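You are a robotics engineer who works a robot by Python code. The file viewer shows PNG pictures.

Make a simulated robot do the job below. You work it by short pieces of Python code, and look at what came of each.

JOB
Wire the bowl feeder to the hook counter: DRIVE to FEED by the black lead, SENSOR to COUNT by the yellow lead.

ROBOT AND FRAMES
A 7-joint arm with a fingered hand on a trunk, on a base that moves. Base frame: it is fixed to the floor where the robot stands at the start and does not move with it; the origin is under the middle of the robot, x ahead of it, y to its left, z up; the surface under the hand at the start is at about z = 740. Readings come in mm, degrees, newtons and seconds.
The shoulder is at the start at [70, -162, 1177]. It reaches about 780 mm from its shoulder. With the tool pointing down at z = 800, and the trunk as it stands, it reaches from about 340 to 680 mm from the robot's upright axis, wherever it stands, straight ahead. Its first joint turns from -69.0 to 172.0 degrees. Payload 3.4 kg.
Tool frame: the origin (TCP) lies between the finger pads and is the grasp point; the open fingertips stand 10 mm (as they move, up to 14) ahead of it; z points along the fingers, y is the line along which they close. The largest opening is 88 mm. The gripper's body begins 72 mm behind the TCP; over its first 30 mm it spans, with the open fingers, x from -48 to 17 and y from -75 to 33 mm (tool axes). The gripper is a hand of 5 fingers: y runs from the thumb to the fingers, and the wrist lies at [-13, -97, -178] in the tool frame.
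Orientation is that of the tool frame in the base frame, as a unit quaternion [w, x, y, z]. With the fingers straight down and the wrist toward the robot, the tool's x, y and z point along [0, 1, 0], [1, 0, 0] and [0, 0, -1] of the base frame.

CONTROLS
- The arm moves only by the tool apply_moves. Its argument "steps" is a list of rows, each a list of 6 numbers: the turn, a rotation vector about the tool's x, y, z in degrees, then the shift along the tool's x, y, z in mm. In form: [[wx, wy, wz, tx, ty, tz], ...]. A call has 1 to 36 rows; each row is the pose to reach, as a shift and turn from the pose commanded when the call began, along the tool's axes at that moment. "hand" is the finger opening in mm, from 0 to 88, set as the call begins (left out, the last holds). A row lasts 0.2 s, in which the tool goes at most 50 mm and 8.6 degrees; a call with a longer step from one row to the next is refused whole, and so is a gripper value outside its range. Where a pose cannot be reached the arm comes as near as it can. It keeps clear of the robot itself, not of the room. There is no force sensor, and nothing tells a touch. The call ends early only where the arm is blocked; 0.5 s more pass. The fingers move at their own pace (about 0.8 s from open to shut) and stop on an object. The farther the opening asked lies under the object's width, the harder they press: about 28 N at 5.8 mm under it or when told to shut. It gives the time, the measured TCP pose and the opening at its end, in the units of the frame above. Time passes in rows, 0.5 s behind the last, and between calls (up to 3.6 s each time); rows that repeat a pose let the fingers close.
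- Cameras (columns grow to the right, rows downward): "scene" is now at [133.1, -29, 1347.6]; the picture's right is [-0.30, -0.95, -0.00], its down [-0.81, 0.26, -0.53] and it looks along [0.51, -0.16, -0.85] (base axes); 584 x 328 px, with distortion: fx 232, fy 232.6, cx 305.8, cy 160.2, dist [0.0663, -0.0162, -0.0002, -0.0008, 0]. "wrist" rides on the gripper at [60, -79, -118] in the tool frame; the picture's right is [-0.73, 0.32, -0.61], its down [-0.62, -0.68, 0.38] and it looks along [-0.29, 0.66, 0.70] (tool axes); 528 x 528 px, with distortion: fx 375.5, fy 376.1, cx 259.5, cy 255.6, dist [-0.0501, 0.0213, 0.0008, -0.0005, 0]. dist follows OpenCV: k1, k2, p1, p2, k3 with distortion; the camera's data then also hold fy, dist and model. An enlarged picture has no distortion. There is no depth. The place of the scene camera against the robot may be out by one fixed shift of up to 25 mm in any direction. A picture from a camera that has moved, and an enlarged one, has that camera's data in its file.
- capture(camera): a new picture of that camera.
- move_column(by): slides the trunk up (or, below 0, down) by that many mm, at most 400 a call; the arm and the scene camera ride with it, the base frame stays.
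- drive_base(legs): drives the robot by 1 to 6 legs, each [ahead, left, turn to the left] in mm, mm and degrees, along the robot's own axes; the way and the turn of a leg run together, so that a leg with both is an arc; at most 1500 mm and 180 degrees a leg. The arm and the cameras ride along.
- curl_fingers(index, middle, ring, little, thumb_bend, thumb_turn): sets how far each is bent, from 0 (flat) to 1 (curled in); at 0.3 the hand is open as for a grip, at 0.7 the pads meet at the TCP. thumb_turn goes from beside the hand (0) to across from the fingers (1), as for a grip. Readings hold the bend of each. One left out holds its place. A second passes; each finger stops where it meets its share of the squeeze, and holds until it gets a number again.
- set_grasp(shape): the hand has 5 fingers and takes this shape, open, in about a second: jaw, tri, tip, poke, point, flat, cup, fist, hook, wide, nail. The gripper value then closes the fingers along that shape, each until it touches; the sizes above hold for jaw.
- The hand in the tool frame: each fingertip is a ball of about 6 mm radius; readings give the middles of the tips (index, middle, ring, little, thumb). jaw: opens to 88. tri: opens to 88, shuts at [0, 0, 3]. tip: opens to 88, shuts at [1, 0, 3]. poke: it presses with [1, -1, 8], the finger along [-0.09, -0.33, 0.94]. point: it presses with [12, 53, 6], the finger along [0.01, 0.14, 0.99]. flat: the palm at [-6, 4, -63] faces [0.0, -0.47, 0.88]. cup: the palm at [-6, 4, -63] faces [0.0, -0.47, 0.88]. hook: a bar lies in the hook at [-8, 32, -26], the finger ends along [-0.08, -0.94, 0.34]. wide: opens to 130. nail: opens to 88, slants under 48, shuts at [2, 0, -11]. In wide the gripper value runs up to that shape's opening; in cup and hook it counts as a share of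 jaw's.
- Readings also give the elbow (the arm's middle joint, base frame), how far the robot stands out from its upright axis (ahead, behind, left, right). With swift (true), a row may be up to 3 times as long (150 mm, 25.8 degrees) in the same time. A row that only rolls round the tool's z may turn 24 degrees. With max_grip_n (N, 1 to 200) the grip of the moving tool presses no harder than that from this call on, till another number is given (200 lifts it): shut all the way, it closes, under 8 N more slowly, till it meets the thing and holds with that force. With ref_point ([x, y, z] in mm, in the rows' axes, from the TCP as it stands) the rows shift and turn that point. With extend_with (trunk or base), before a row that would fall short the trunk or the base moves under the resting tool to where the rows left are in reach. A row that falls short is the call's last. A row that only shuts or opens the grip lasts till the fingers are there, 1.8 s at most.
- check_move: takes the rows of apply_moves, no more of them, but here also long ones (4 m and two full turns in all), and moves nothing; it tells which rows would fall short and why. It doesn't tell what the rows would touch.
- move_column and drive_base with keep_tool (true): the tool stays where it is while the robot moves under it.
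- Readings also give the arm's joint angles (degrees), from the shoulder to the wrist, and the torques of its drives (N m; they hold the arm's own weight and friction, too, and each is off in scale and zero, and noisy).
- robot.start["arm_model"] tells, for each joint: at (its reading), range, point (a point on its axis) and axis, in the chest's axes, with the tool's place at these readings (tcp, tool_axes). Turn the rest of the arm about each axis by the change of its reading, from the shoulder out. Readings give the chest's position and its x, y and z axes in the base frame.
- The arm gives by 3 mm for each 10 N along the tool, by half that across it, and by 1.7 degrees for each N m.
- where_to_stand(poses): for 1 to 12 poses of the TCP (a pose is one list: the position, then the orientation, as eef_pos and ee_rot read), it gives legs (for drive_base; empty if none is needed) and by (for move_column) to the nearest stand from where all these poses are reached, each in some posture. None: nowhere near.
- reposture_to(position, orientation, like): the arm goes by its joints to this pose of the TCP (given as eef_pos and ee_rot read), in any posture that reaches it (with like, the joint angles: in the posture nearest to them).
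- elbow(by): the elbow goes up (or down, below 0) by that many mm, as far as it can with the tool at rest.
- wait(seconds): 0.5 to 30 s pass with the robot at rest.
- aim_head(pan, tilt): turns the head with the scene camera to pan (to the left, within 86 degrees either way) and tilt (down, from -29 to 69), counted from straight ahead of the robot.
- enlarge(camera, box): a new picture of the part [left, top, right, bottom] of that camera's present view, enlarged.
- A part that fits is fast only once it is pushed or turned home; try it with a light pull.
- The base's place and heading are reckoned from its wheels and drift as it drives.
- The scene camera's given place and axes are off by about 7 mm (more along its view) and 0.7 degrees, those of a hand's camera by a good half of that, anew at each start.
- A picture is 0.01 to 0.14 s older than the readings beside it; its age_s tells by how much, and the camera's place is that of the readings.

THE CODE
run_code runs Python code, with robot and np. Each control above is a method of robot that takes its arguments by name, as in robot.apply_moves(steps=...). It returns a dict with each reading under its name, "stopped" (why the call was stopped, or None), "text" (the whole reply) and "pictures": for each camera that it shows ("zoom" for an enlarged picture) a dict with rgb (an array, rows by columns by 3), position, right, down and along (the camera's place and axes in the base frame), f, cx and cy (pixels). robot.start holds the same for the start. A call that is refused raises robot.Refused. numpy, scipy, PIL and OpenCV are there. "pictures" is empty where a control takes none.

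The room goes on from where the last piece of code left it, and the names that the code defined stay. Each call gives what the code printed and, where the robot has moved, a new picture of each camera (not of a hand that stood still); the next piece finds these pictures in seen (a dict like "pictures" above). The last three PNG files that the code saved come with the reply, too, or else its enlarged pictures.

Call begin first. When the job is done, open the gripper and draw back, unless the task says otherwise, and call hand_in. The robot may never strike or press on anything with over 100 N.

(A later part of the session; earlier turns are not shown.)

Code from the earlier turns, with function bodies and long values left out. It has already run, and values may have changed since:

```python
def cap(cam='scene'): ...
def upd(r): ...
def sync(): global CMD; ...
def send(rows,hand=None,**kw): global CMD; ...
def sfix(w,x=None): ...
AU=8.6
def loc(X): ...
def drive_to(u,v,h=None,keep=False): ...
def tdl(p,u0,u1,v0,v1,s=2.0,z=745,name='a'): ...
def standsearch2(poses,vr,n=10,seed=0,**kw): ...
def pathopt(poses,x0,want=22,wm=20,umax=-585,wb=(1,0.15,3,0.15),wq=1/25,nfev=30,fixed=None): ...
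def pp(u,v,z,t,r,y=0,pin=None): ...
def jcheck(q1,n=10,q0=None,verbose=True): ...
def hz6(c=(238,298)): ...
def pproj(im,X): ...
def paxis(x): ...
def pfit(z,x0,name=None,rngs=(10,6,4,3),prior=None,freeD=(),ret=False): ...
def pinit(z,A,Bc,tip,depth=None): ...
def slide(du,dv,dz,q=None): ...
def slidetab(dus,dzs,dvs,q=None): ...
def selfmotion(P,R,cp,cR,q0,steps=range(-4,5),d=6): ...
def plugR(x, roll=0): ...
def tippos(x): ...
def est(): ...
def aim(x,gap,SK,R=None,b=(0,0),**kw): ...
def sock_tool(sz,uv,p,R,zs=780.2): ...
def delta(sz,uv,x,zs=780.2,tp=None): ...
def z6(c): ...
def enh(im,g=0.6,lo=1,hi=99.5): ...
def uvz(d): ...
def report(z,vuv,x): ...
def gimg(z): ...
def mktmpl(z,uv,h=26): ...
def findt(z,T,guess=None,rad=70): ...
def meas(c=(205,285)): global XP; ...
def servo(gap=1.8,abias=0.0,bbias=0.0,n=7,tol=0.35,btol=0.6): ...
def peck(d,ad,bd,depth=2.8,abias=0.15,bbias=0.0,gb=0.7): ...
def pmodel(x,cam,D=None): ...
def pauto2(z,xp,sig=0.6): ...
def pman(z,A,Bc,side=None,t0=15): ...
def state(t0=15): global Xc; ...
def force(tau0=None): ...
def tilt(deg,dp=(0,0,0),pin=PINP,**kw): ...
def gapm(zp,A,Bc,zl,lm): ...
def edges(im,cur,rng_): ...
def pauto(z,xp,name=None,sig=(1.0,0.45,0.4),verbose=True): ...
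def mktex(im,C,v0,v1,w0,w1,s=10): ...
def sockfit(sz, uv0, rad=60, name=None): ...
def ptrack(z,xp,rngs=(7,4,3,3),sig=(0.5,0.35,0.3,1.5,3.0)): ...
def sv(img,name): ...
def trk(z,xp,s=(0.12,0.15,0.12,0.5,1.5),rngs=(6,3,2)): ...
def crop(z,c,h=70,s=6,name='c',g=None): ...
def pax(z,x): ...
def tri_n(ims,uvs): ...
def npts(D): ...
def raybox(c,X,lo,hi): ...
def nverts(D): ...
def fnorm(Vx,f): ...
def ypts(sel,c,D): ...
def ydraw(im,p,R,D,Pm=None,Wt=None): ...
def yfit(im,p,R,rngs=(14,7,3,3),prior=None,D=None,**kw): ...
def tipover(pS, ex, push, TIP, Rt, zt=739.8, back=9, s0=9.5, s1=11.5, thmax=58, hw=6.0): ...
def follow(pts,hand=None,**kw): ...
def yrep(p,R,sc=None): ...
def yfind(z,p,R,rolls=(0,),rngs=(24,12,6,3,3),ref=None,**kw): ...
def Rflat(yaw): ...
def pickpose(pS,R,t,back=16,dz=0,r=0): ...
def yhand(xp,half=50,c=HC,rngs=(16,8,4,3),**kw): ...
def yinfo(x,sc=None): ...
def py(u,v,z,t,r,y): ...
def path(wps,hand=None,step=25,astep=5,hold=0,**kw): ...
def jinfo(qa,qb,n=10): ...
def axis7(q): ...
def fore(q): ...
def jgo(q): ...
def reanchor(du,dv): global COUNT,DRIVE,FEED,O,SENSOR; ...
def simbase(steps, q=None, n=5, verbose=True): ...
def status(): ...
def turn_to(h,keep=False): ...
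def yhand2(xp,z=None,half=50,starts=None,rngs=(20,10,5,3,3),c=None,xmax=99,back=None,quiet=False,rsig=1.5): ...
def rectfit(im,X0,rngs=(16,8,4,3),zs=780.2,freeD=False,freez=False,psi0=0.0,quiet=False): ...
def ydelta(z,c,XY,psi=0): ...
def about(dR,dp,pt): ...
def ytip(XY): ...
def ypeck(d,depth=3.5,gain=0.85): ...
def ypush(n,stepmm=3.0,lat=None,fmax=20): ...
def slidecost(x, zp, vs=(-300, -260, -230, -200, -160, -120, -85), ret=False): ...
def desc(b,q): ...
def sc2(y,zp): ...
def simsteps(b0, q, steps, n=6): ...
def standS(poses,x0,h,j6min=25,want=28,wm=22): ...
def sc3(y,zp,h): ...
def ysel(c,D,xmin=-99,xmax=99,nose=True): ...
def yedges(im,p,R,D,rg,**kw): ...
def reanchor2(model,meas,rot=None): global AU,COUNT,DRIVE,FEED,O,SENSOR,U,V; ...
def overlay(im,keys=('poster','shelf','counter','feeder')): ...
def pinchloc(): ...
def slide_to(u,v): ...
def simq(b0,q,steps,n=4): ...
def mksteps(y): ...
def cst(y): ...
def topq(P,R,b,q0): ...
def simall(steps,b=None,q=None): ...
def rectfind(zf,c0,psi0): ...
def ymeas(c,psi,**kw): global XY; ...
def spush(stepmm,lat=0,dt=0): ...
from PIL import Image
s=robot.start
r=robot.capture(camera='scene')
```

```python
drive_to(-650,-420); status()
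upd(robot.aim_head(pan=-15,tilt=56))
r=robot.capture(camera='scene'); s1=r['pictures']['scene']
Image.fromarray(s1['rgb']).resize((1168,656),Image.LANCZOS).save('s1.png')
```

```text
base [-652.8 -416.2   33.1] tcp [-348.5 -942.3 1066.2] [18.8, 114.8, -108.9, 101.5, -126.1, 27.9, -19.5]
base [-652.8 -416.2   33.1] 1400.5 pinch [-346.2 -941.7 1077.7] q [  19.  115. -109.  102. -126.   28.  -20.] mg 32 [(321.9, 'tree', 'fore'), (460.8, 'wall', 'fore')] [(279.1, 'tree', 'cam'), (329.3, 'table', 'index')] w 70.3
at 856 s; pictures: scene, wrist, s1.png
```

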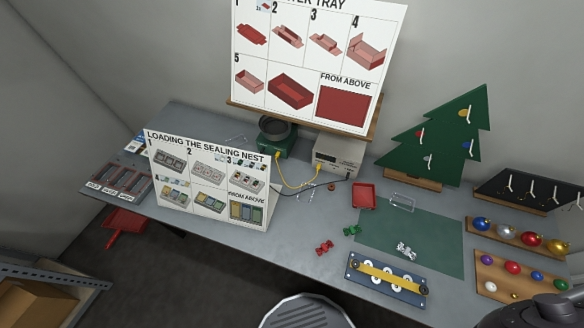

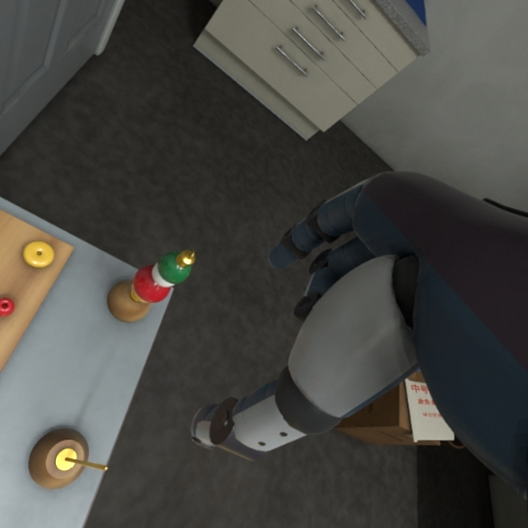

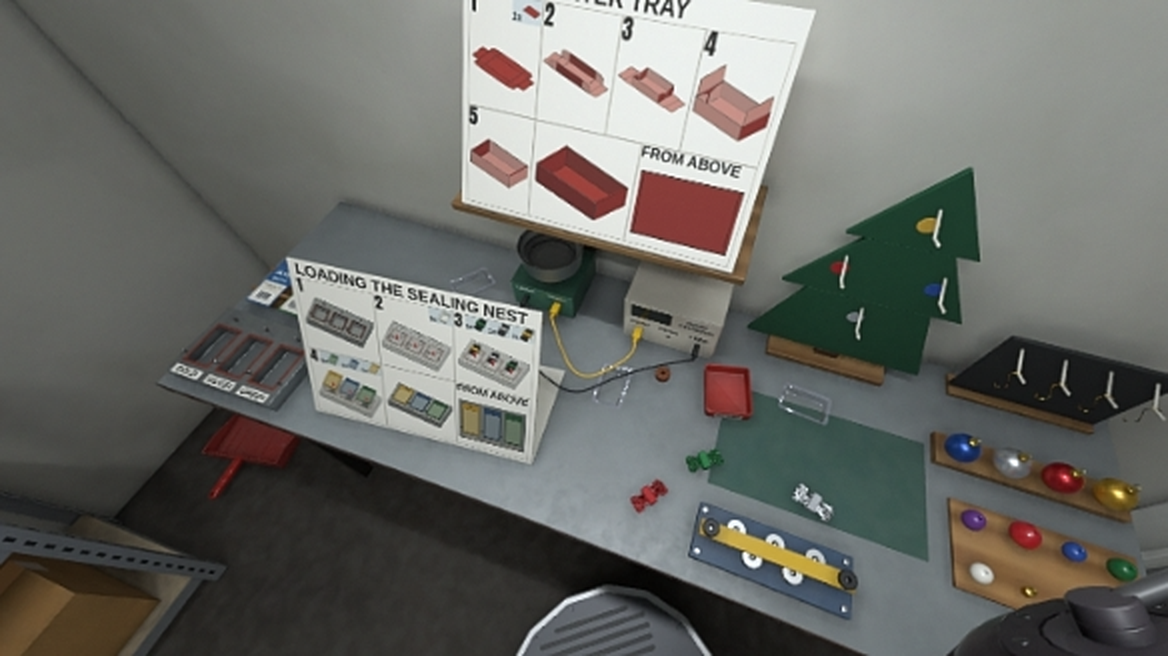

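```python
z=robot.enlarge(camera='scene',box=[248,135,368,203])['pictures']['zoom']
Image.fromarray(enh(z['rgb'],0.8)).resize((1168,656),Image.LANCZOS).save('z1.png')
w1=cap('scene'); 
p0=dict(robot.start['pictures']['scene']); 
for k in ('fy','dist','model'):
    if k in w1 and k not in p0: p0[k]=w1[k]
A=tdl(sfix(p0),-420,120,-1000,0,s=1.1,name=None); B=tdl(sfix(w1),-420,120,-1000,0,s=1.1,name=None)
Image.fromarray(np.vstack([A,B])).save('cmp.png')
```

```text
at 856 s; pictures: z1.png, cmp.png
```

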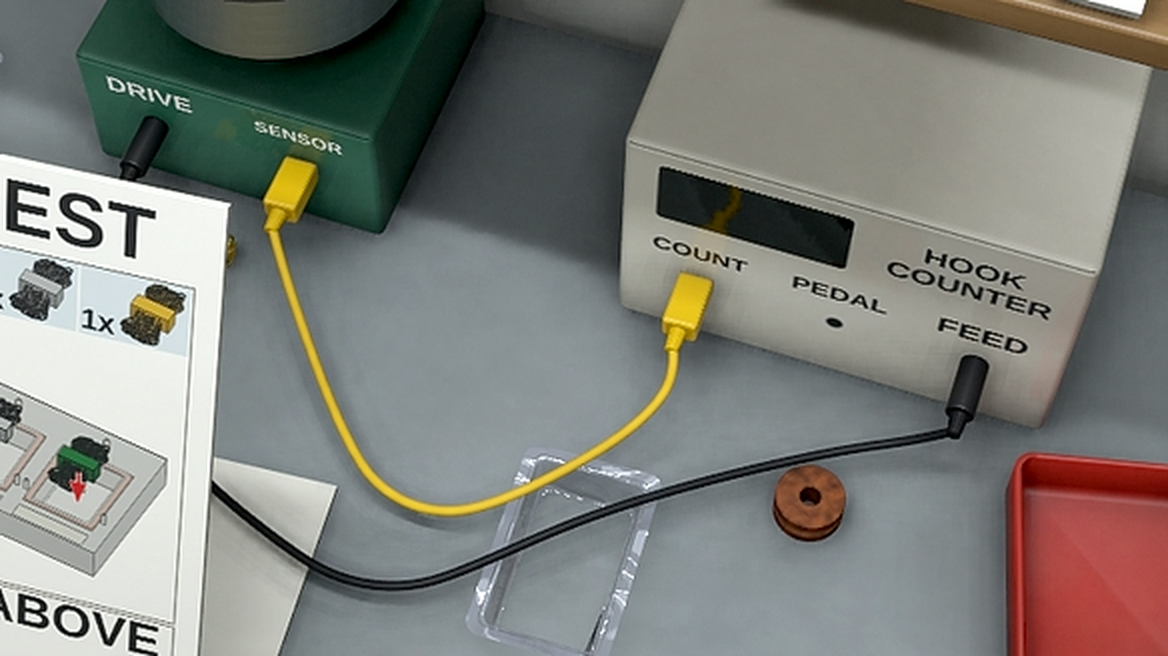

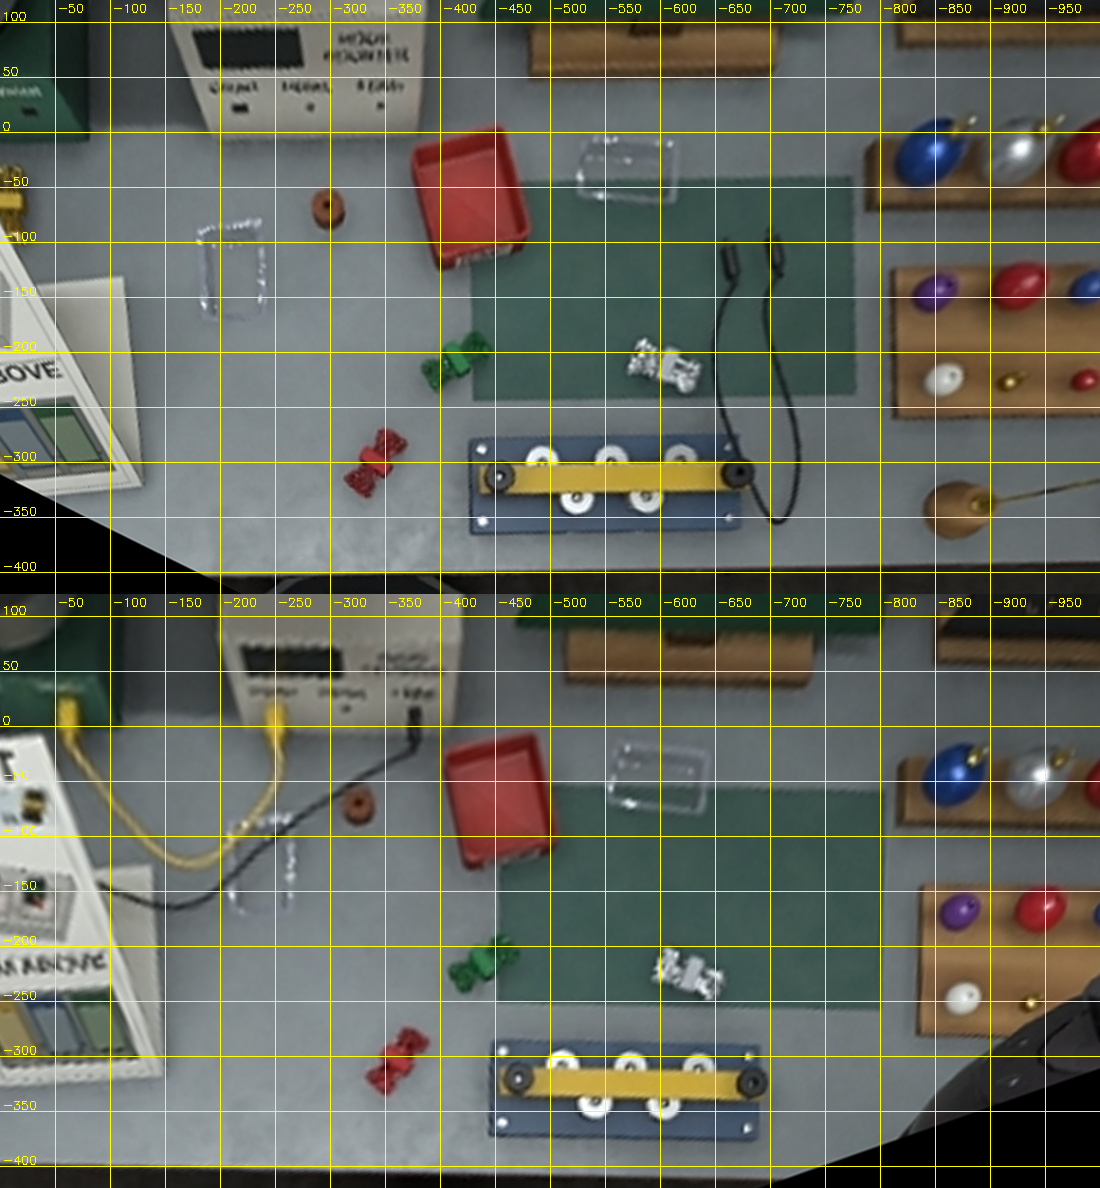

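```python
upd(robot.wait(seconds=5))
ims=[]
for (x,y) in [(263,150.5),(278,154.5),(318.7,166.5),(347.3,175)]:
    z=robot.enlarge(camera='scene',box=[int(x-16),int(y-9),int(x+16),int(y+9)])['pictures']['zoom']; ims.append(enh(z['rgb'],0.8))
Image.fromarray(np.vstack([np.hstack(ims[:2]),np.hstack(ims[2:])])).save('z1.png')
z=robot.enlarge(camera='scene',box=[70,90,290,214])['pictures']['zoom']
Image.fromarray(enh(z['rgb'],0.8)).resize((1168,656),Image.LANCZOS).save('z2.png')
drive_to(-800,-400)
send([[0]*6]*4,hand=88); status()
```

```text
base [-803.3 -399.6   33.1] tcp [-501.4 -924.6 1066.1] [18.8, 114.7, -108.9, 101.3, -126.0, 27.7, -19.6]
lag [ 2.4 -1.9 -1.4] 0.2 None
base [-802.  -399.4   33.1] 1400.8 pinch [-496.9 -926.2 1076.2] q [  19.  115. -109.  101. -126.   28.  -20.] mg 32 [(468.5, 'tree', 'fore'), (470.7, 'table', 'fore')] [(342.9, 'table', 'thumb'), (383.8, 'strt', 'thumb')] w 77.5
at 869 s; pictures: scene, wrist, z1.png, z2.png
```

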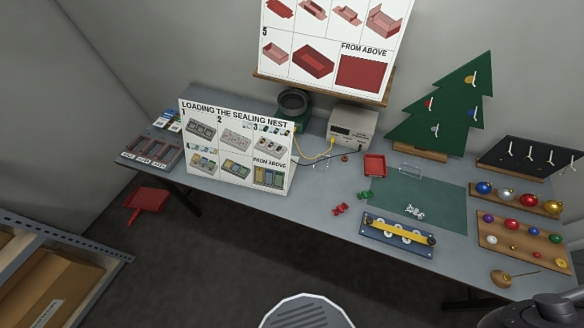

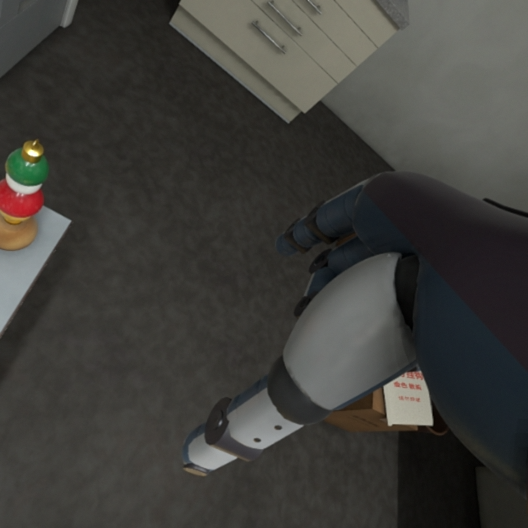

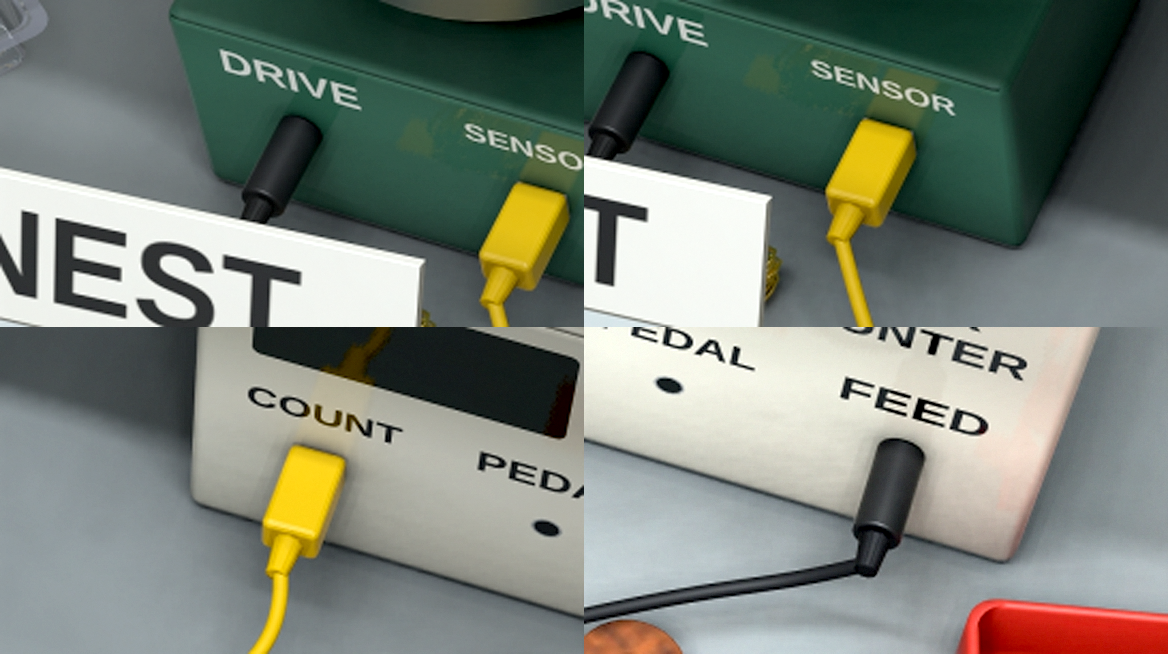

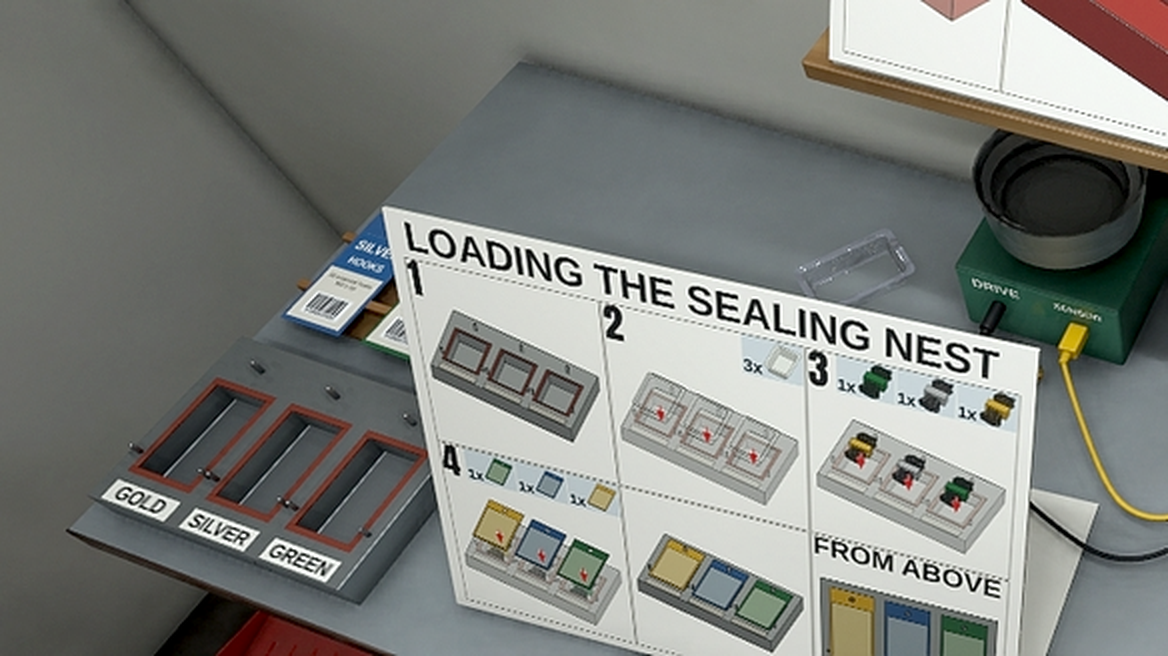

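Request:
hand_in()

```text
Handed in.
```

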